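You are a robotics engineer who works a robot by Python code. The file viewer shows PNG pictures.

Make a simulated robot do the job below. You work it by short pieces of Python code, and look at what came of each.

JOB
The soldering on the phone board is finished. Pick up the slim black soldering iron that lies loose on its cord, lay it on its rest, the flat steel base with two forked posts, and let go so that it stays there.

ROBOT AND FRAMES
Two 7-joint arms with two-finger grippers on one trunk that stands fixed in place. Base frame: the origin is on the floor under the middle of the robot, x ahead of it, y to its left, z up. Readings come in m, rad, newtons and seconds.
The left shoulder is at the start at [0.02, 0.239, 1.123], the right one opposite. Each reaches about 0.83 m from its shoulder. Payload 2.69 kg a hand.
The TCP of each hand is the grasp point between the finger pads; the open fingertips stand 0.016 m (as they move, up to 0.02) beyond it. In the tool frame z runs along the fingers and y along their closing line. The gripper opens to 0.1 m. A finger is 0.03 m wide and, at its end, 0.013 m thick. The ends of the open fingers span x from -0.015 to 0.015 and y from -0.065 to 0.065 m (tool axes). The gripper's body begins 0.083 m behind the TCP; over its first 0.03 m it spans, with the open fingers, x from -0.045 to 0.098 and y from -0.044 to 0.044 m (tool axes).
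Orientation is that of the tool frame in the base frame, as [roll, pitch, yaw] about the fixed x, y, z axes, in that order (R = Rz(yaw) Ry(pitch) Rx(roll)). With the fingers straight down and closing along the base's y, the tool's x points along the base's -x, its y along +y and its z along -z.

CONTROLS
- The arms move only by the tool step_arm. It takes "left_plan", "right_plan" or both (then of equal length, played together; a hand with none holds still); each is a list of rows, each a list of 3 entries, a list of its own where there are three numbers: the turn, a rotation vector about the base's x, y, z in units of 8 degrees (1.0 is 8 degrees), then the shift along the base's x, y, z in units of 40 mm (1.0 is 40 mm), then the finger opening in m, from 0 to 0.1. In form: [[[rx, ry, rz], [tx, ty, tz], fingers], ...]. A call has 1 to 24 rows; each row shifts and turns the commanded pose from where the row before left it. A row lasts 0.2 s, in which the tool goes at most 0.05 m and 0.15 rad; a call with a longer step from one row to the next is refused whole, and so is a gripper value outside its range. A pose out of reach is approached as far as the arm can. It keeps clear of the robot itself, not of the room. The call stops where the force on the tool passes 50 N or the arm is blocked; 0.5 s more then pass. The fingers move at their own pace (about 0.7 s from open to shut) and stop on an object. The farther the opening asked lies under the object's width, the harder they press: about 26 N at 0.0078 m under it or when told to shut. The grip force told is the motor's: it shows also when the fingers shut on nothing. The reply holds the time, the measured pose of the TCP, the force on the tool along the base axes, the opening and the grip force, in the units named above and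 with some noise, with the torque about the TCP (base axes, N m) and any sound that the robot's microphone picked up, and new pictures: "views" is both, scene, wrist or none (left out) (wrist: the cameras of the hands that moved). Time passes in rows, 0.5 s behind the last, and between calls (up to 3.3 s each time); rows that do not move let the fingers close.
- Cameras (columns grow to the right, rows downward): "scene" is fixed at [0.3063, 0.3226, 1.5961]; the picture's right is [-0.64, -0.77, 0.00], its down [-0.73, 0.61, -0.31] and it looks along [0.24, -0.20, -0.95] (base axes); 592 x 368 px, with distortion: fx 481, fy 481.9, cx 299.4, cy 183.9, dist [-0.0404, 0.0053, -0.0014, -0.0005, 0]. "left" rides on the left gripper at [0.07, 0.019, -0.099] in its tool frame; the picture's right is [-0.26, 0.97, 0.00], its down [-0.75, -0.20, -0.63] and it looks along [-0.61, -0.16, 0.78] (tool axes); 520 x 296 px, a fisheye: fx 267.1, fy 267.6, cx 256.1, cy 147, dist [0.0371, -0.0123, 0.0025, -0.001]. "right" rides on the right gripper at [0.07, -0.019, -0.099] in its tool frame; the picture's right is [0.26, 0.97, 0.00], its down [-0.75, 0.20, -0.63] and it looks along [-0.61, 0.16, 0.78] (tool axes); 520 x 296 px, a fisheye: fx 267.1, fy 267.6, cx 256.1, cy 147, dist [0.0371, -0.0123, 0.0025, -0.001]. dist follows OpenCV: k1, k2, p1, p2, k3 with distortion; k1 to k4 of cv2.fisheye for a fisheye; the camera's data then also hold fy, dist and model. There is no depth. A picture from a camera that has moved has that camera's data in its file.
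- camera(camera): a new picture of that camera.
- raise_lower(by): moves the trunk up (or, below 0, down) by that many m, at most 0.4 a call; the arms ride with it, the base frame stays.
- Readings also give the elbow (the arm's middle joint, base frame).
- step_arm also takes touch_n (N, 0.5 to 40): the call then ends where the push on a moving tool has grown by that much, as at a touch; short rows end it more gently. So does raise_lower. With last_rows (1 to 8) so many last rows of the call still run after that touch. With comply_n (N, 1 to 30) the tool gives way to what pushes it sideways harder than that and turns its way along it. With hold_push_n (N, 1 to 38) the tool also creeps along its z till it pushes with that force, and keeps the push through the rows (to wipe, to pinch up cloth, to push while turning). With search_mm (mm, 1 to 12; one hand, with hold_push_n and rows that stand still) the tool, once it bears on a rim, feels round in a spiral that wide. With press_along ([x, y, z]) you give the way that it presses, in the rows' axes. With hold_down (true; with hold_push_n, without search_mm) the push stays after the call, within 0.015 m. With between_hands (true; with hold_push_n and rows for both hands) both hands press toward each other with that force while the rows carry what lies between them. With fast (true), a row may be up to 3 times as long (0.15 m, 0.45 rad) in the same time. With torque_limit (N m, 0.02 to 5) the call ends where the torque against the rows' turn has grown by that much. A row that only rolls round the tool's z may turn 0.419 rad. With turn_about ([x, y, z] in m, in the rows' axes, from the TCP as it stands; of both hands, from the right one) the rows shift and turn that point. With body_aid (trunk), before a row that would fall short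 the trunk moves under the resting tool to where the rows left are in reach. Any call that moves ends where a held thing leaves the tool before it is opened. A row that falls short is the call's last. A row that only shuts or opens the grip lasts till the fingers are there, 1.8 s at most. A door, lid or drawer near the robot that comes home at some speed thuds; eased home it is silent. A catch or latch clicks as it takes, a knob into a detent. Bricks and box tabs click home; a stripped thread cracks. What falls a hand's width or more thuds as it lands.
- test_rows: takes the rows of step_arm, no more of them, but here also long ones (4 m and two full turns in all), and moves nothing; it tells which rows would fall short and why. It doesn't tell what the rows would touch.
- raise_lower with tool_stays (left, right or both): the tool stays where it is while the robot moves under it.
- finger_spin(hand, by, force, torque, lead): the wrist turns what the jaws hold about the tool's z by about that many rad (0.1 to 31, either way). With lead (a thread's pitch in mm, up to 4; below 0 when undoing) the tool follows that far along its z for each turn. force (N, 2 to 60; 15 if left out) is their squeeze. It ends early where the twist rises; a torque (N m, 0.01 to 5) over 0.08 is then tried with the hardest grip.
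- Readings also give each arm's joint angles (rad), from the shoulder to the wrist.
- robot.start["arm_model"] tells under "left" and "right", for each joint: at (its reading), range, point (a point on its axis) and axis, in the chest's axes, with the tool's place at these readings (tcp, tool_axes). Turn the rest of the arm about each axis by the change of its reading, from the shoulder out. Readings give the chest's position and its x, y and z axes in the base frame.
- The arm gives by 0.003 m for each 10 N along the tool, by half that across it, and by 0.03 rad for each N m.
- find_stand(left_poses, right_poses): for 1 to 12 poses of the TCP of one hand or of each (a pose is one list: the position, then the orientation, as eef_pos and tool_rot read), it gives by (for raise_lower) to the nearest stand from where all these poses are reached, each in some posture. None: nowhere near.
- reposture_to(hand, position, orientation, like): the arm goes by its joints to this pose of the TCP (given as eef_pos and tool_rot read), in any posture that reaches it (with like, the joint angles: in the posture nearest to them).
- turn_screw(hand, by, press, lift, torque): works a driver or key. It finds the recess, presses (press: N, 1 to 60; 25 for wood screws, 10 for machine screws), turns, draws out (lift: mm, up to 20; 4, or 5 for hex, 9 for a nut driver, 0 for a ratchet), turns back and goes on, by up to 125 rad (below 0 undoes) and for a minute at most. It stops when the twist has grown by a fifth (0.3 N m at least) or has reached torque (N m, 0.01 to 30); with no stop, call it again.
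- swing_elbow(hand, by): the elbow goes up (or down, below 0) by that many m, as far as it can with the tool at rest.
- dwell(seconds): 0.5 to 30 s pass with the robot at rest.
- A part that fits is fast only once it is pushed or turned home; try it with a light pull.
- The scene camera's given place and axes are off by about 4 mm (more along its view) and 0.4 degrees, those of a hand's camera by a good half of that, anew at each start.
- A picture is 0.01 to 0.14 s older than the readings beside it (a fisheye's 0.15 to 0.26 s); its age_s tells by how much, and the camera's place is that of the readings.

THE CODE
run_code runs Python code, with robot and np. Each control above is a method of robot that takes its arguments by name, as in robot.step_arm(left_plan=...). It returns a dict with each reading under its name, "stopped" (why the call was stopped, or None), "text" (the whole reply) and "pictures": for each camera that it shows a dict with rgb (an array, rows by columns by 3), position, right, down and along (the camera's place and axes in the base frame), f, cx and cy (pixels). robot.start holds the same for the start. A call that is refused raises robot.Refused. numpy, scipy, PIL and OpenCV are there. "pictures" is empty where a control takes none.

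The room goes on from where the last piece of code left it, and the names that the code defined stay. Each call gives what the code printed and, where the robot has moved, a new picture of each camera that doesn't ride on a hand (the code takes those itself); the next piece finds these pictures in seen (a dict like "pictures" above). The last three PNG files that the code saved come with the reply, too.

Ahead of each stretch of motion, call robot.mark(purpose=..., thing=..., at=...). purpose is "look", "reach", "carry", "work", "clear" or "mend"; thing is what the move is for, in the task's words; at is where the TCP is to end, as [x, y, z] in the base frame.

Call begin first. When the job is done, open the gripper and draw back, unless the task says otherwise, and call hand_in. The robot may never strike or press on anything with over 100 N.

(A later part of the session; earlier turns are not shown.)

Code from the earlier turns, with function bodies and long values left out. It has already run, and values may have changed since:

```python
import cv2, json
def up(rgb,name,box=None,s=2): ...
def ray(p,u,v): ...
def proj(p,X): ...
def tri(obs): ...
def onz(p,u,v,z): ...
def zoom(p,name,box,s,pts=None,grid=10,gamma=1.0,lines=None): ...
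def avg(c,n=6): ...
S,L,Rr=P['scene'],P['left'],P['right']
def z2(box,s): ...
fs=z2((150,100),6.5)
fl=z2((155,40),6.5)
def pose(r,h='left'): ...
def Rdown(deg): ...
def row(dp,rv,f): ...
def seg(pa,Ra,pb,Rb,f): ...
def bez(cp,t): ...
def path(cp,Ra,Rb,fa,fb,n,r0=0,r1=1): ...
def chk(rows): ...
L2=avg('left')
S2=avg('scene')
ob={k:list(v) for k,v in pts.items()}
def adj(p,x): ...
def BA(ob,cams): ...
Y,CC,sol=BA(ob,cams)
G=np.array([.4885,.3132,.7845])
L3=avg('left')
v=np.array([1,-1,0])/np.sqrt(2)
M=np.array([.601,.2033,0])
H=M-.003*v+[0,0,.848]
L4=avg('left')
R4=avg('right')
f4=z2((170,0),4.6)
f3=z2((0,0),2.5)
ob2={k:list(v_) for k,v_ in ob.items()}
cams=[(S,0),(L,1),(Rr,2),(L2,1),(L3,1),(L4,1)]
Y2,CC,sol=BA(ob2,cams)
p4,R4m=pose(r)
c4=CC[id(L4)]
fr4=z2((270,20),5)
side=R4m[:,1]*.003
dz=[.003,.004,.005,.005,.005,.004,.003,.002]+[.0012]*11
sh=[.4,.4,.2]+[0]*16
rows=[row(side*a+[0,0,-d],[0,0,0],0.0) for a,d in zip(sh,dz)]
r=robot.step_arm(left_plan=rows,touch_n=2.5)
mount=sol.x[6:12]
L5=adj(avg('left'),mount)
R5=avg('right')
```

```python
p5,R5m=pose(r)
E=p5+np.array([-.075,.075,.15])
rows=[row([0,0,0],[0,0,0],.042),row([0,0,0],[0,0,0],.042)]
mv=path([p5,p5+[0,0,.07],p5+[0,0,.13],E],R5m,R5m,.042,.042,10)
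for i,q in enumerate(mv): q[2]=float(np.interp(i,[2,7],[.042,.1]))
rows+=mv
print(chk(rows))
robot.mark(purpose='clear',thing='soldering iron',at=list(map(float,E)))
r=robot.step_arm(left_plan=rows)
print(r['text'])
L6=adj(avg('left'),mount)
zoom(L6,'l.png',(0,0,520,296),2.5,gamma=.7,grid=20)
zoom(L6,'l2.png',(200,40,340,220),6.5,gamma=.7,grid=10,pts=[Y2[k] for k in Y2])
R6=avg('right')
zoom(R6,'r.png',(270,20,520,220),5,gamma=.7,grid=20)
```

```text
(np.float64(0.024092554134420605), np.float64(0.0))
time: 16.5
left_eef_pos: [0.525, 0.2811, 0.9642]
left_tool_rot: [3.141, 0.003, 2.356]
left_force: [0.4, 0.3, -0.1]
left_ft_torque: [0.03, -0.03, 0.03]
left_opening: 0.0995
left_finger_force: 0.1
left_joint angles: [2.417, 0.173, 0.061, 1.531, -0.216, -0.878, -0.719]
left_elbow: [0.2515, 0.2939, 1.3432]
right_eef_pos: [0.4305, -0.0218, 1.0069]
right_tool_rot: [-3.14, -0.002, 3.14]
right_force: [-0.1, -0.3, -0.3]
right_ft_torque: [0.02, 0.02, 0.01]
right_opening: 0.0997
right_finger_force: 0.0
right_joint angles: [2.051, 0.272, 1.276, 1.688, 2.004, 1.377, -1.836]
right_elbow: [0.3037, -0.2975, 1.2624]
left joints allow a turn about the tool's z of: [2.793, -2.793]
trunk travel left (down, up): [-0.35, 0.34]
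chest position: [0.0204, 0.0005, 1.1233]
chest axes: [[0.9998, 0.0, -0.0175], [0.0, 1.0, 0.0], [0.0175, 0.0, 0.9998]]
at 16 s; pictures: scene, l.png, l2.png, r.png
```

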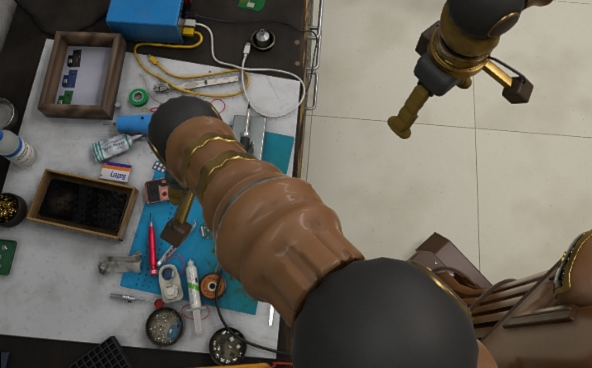

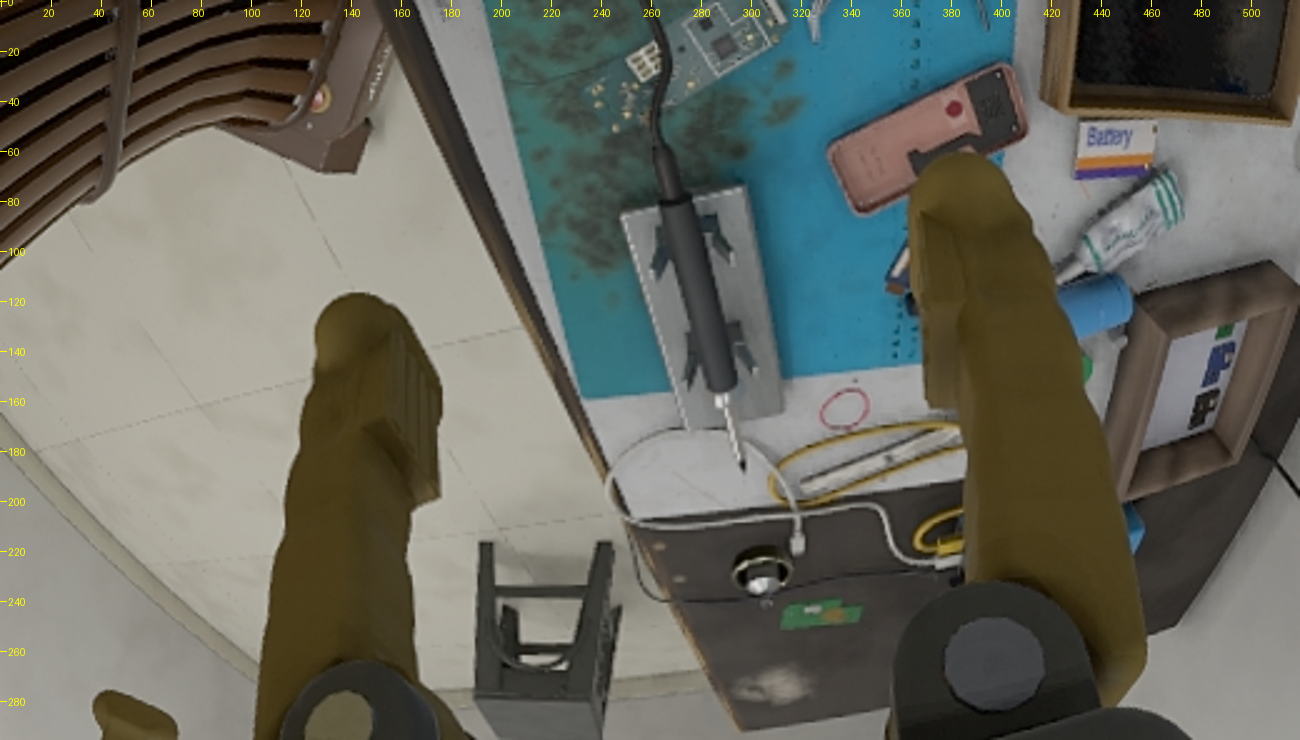

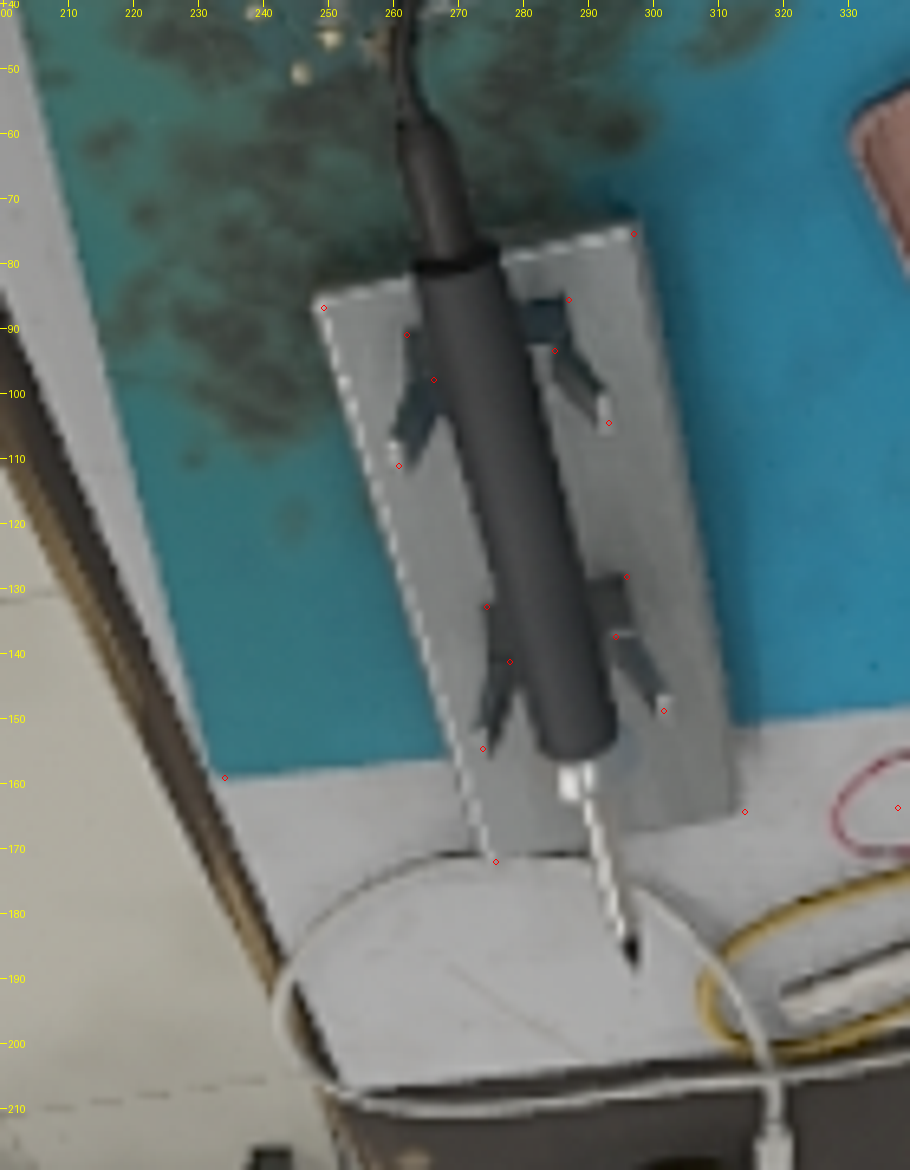

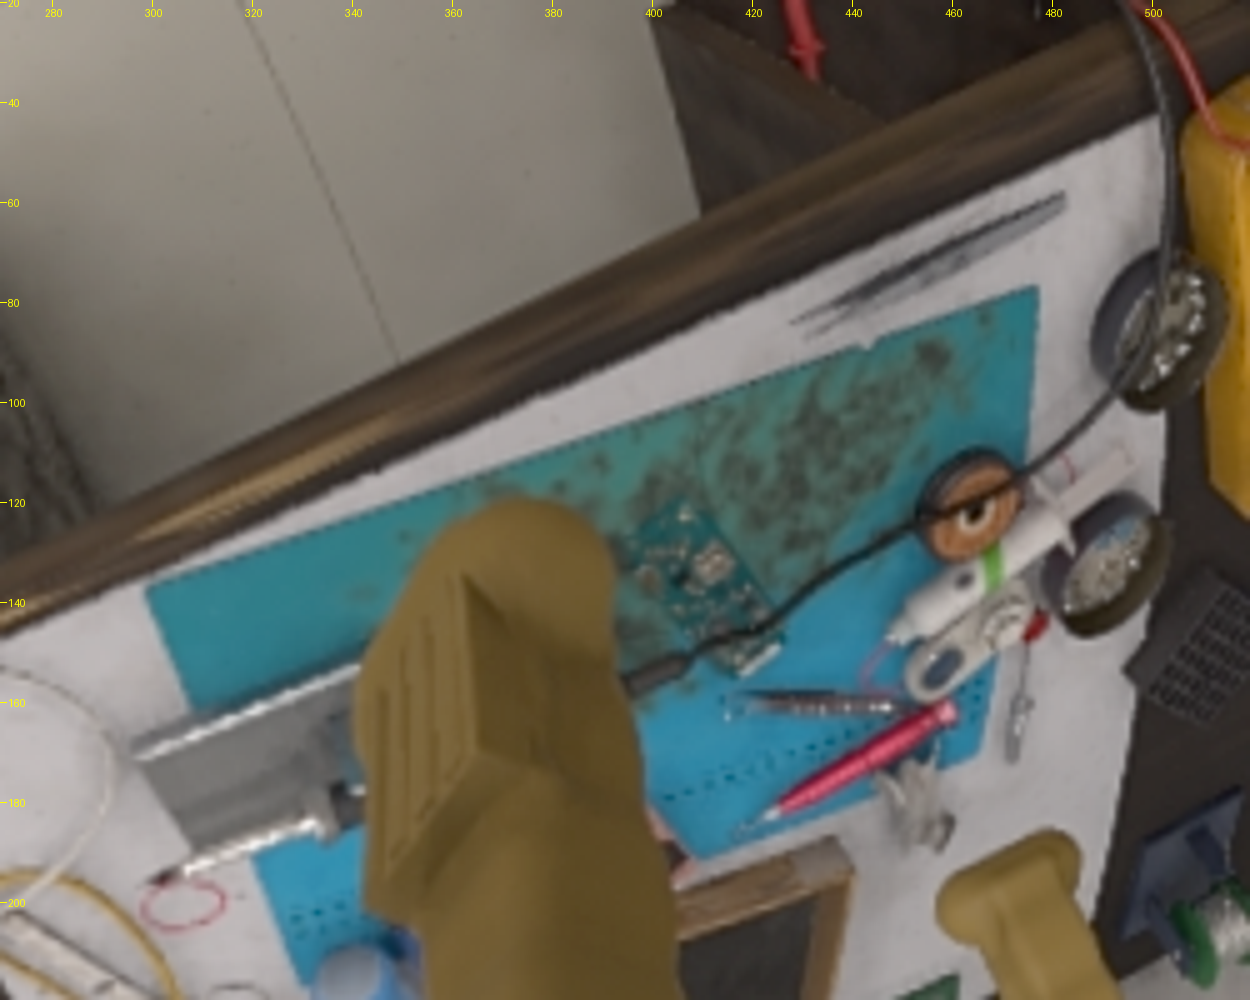

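```python
robot.dwell(seconds=2)
L7=adj(avg('left'),mount);R7=avg('right')
g=lambda p,b:cv2.cvtColor(p['rgb'],cv2.COLOR_RGB2GRAY)[b[1]:b[3],b[0]:b[2]].astype(np.float32)
for b in [(255,55,290,95),(275,145,305,195)]: print(cv2.phaseCorrelate(g(L6,b),g(L7,b)))
f6=z2((200,40),6.5)
print('tip',tri([(L6,*f6(634,966)),(R6,*fr4(150,882))]),'collar',tri([(L6,*f6(585,755)),(R6,*fr4(325,812))]))
zoom(L7,'l2.png',(200,0,340,220),5,gamma=.7,grid=10)
```

```text
((0.7038247416694823, 1.4870759389715005), 0.8087193098333146)
((0.5579945389558922, 1.2504464497854606), 1.0126354942321778)
tip (array([0.682 , 0.1235, 0.8028]), [0.0003, 0.0003]) collar (array([0.6358, 0.1695, 0.8025]), [0.0011, 0.0011])
at 18 s; pictures: scene, l2.png
```

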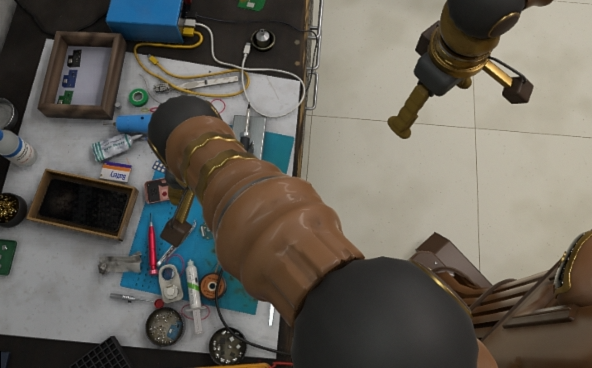

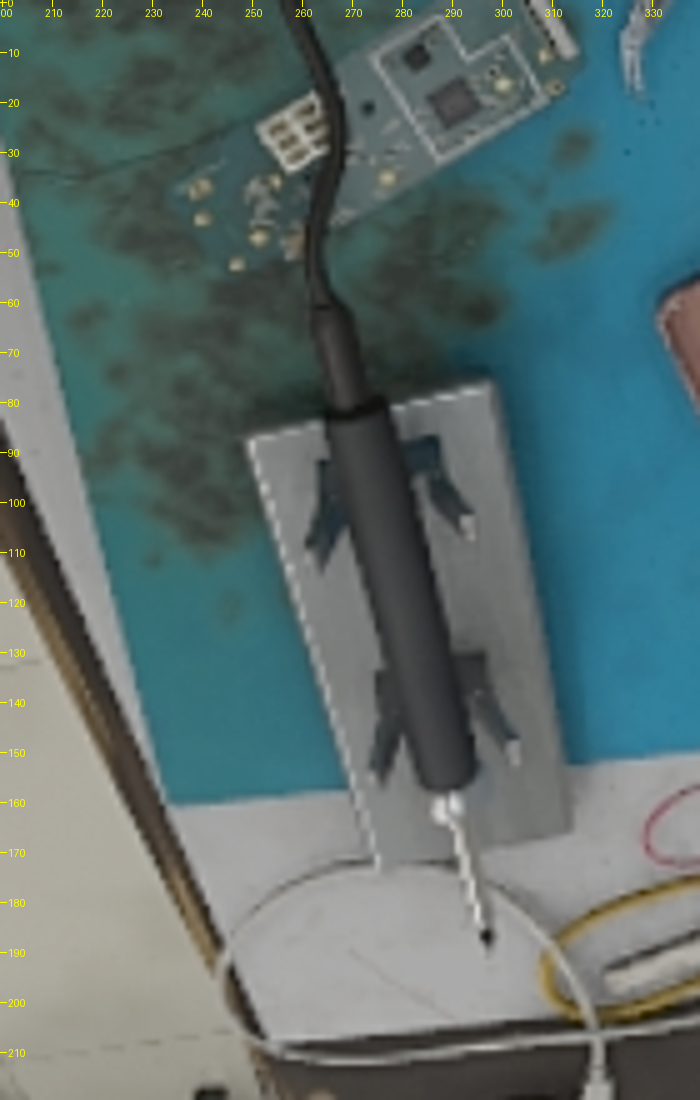

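```python
for b in [(325,20,365,90),(215,135,255,175),(320,145,360,185),(210,60,245,110)]: print('background',cv2.phaseCorrelate(g(L6,b),g(L7,b)))
print('right cam, iron',cv2.phaseCorrelate(g(R6,(296,172,340,202)),g(R7,(296,172,340,202))))
S7=avg('scene')
a=np.hstack([S2['rgb'][:,:320],S7['rgb'][:,:320]]);up(a,'cmp.png',None,2.2)
```

```text
background ((0.1675681407134384, 1.6202442290426475), 0.9849694295061959)
background ((0.3132474861824974, 0.47454265492919134), 0.9814437031745911)
background ((0.4486666689725034, 1.4115927681754492), 0.8789677509665489)
background ((0.6924058945288891, 0.5665689786750576), 0.8888630170292324)
right cam, iron ((0.7186879335713527, 0.026660455736500666), 1.005140973550302)
at 18 s; pictures: cmp.png
```

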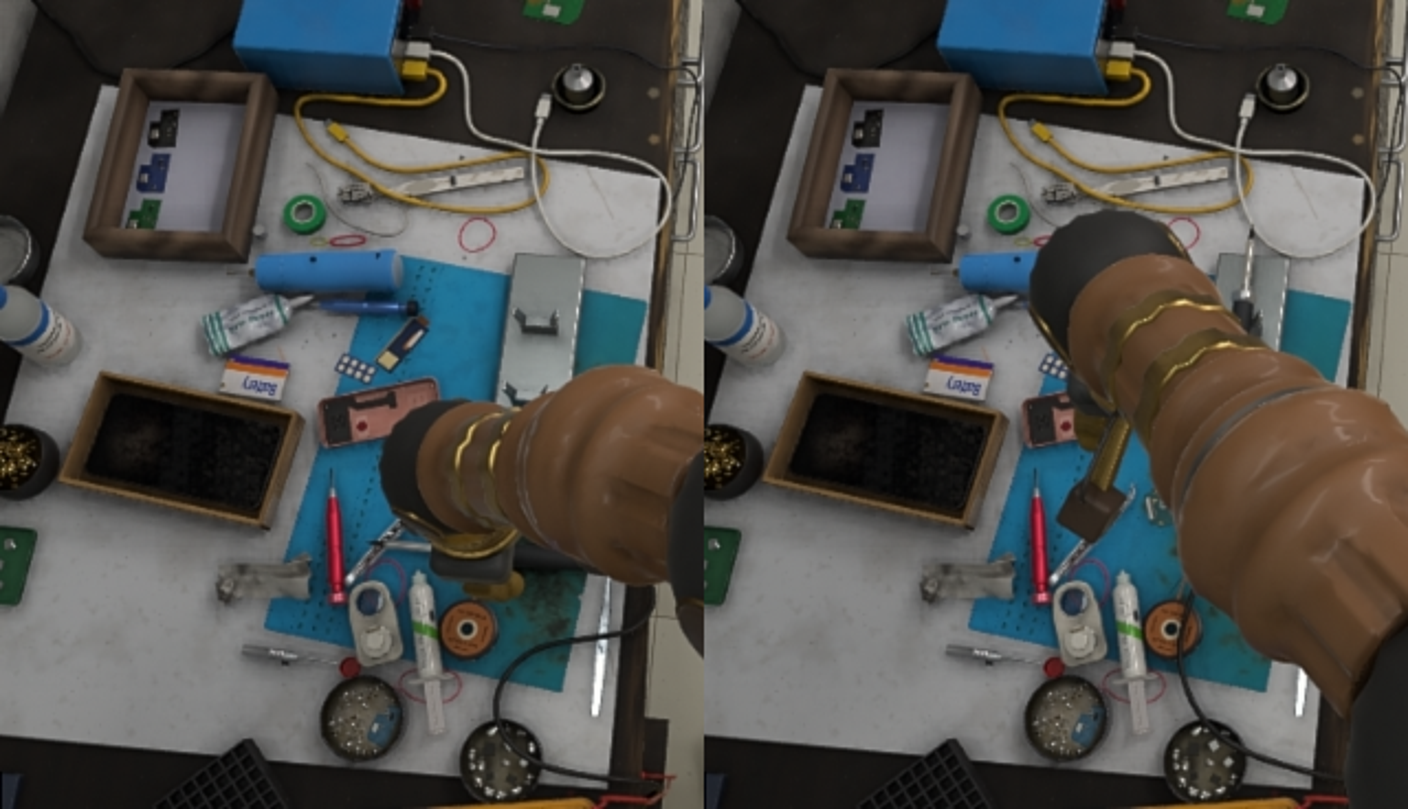

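Request:
hand_in()

```text
Handed in.
```

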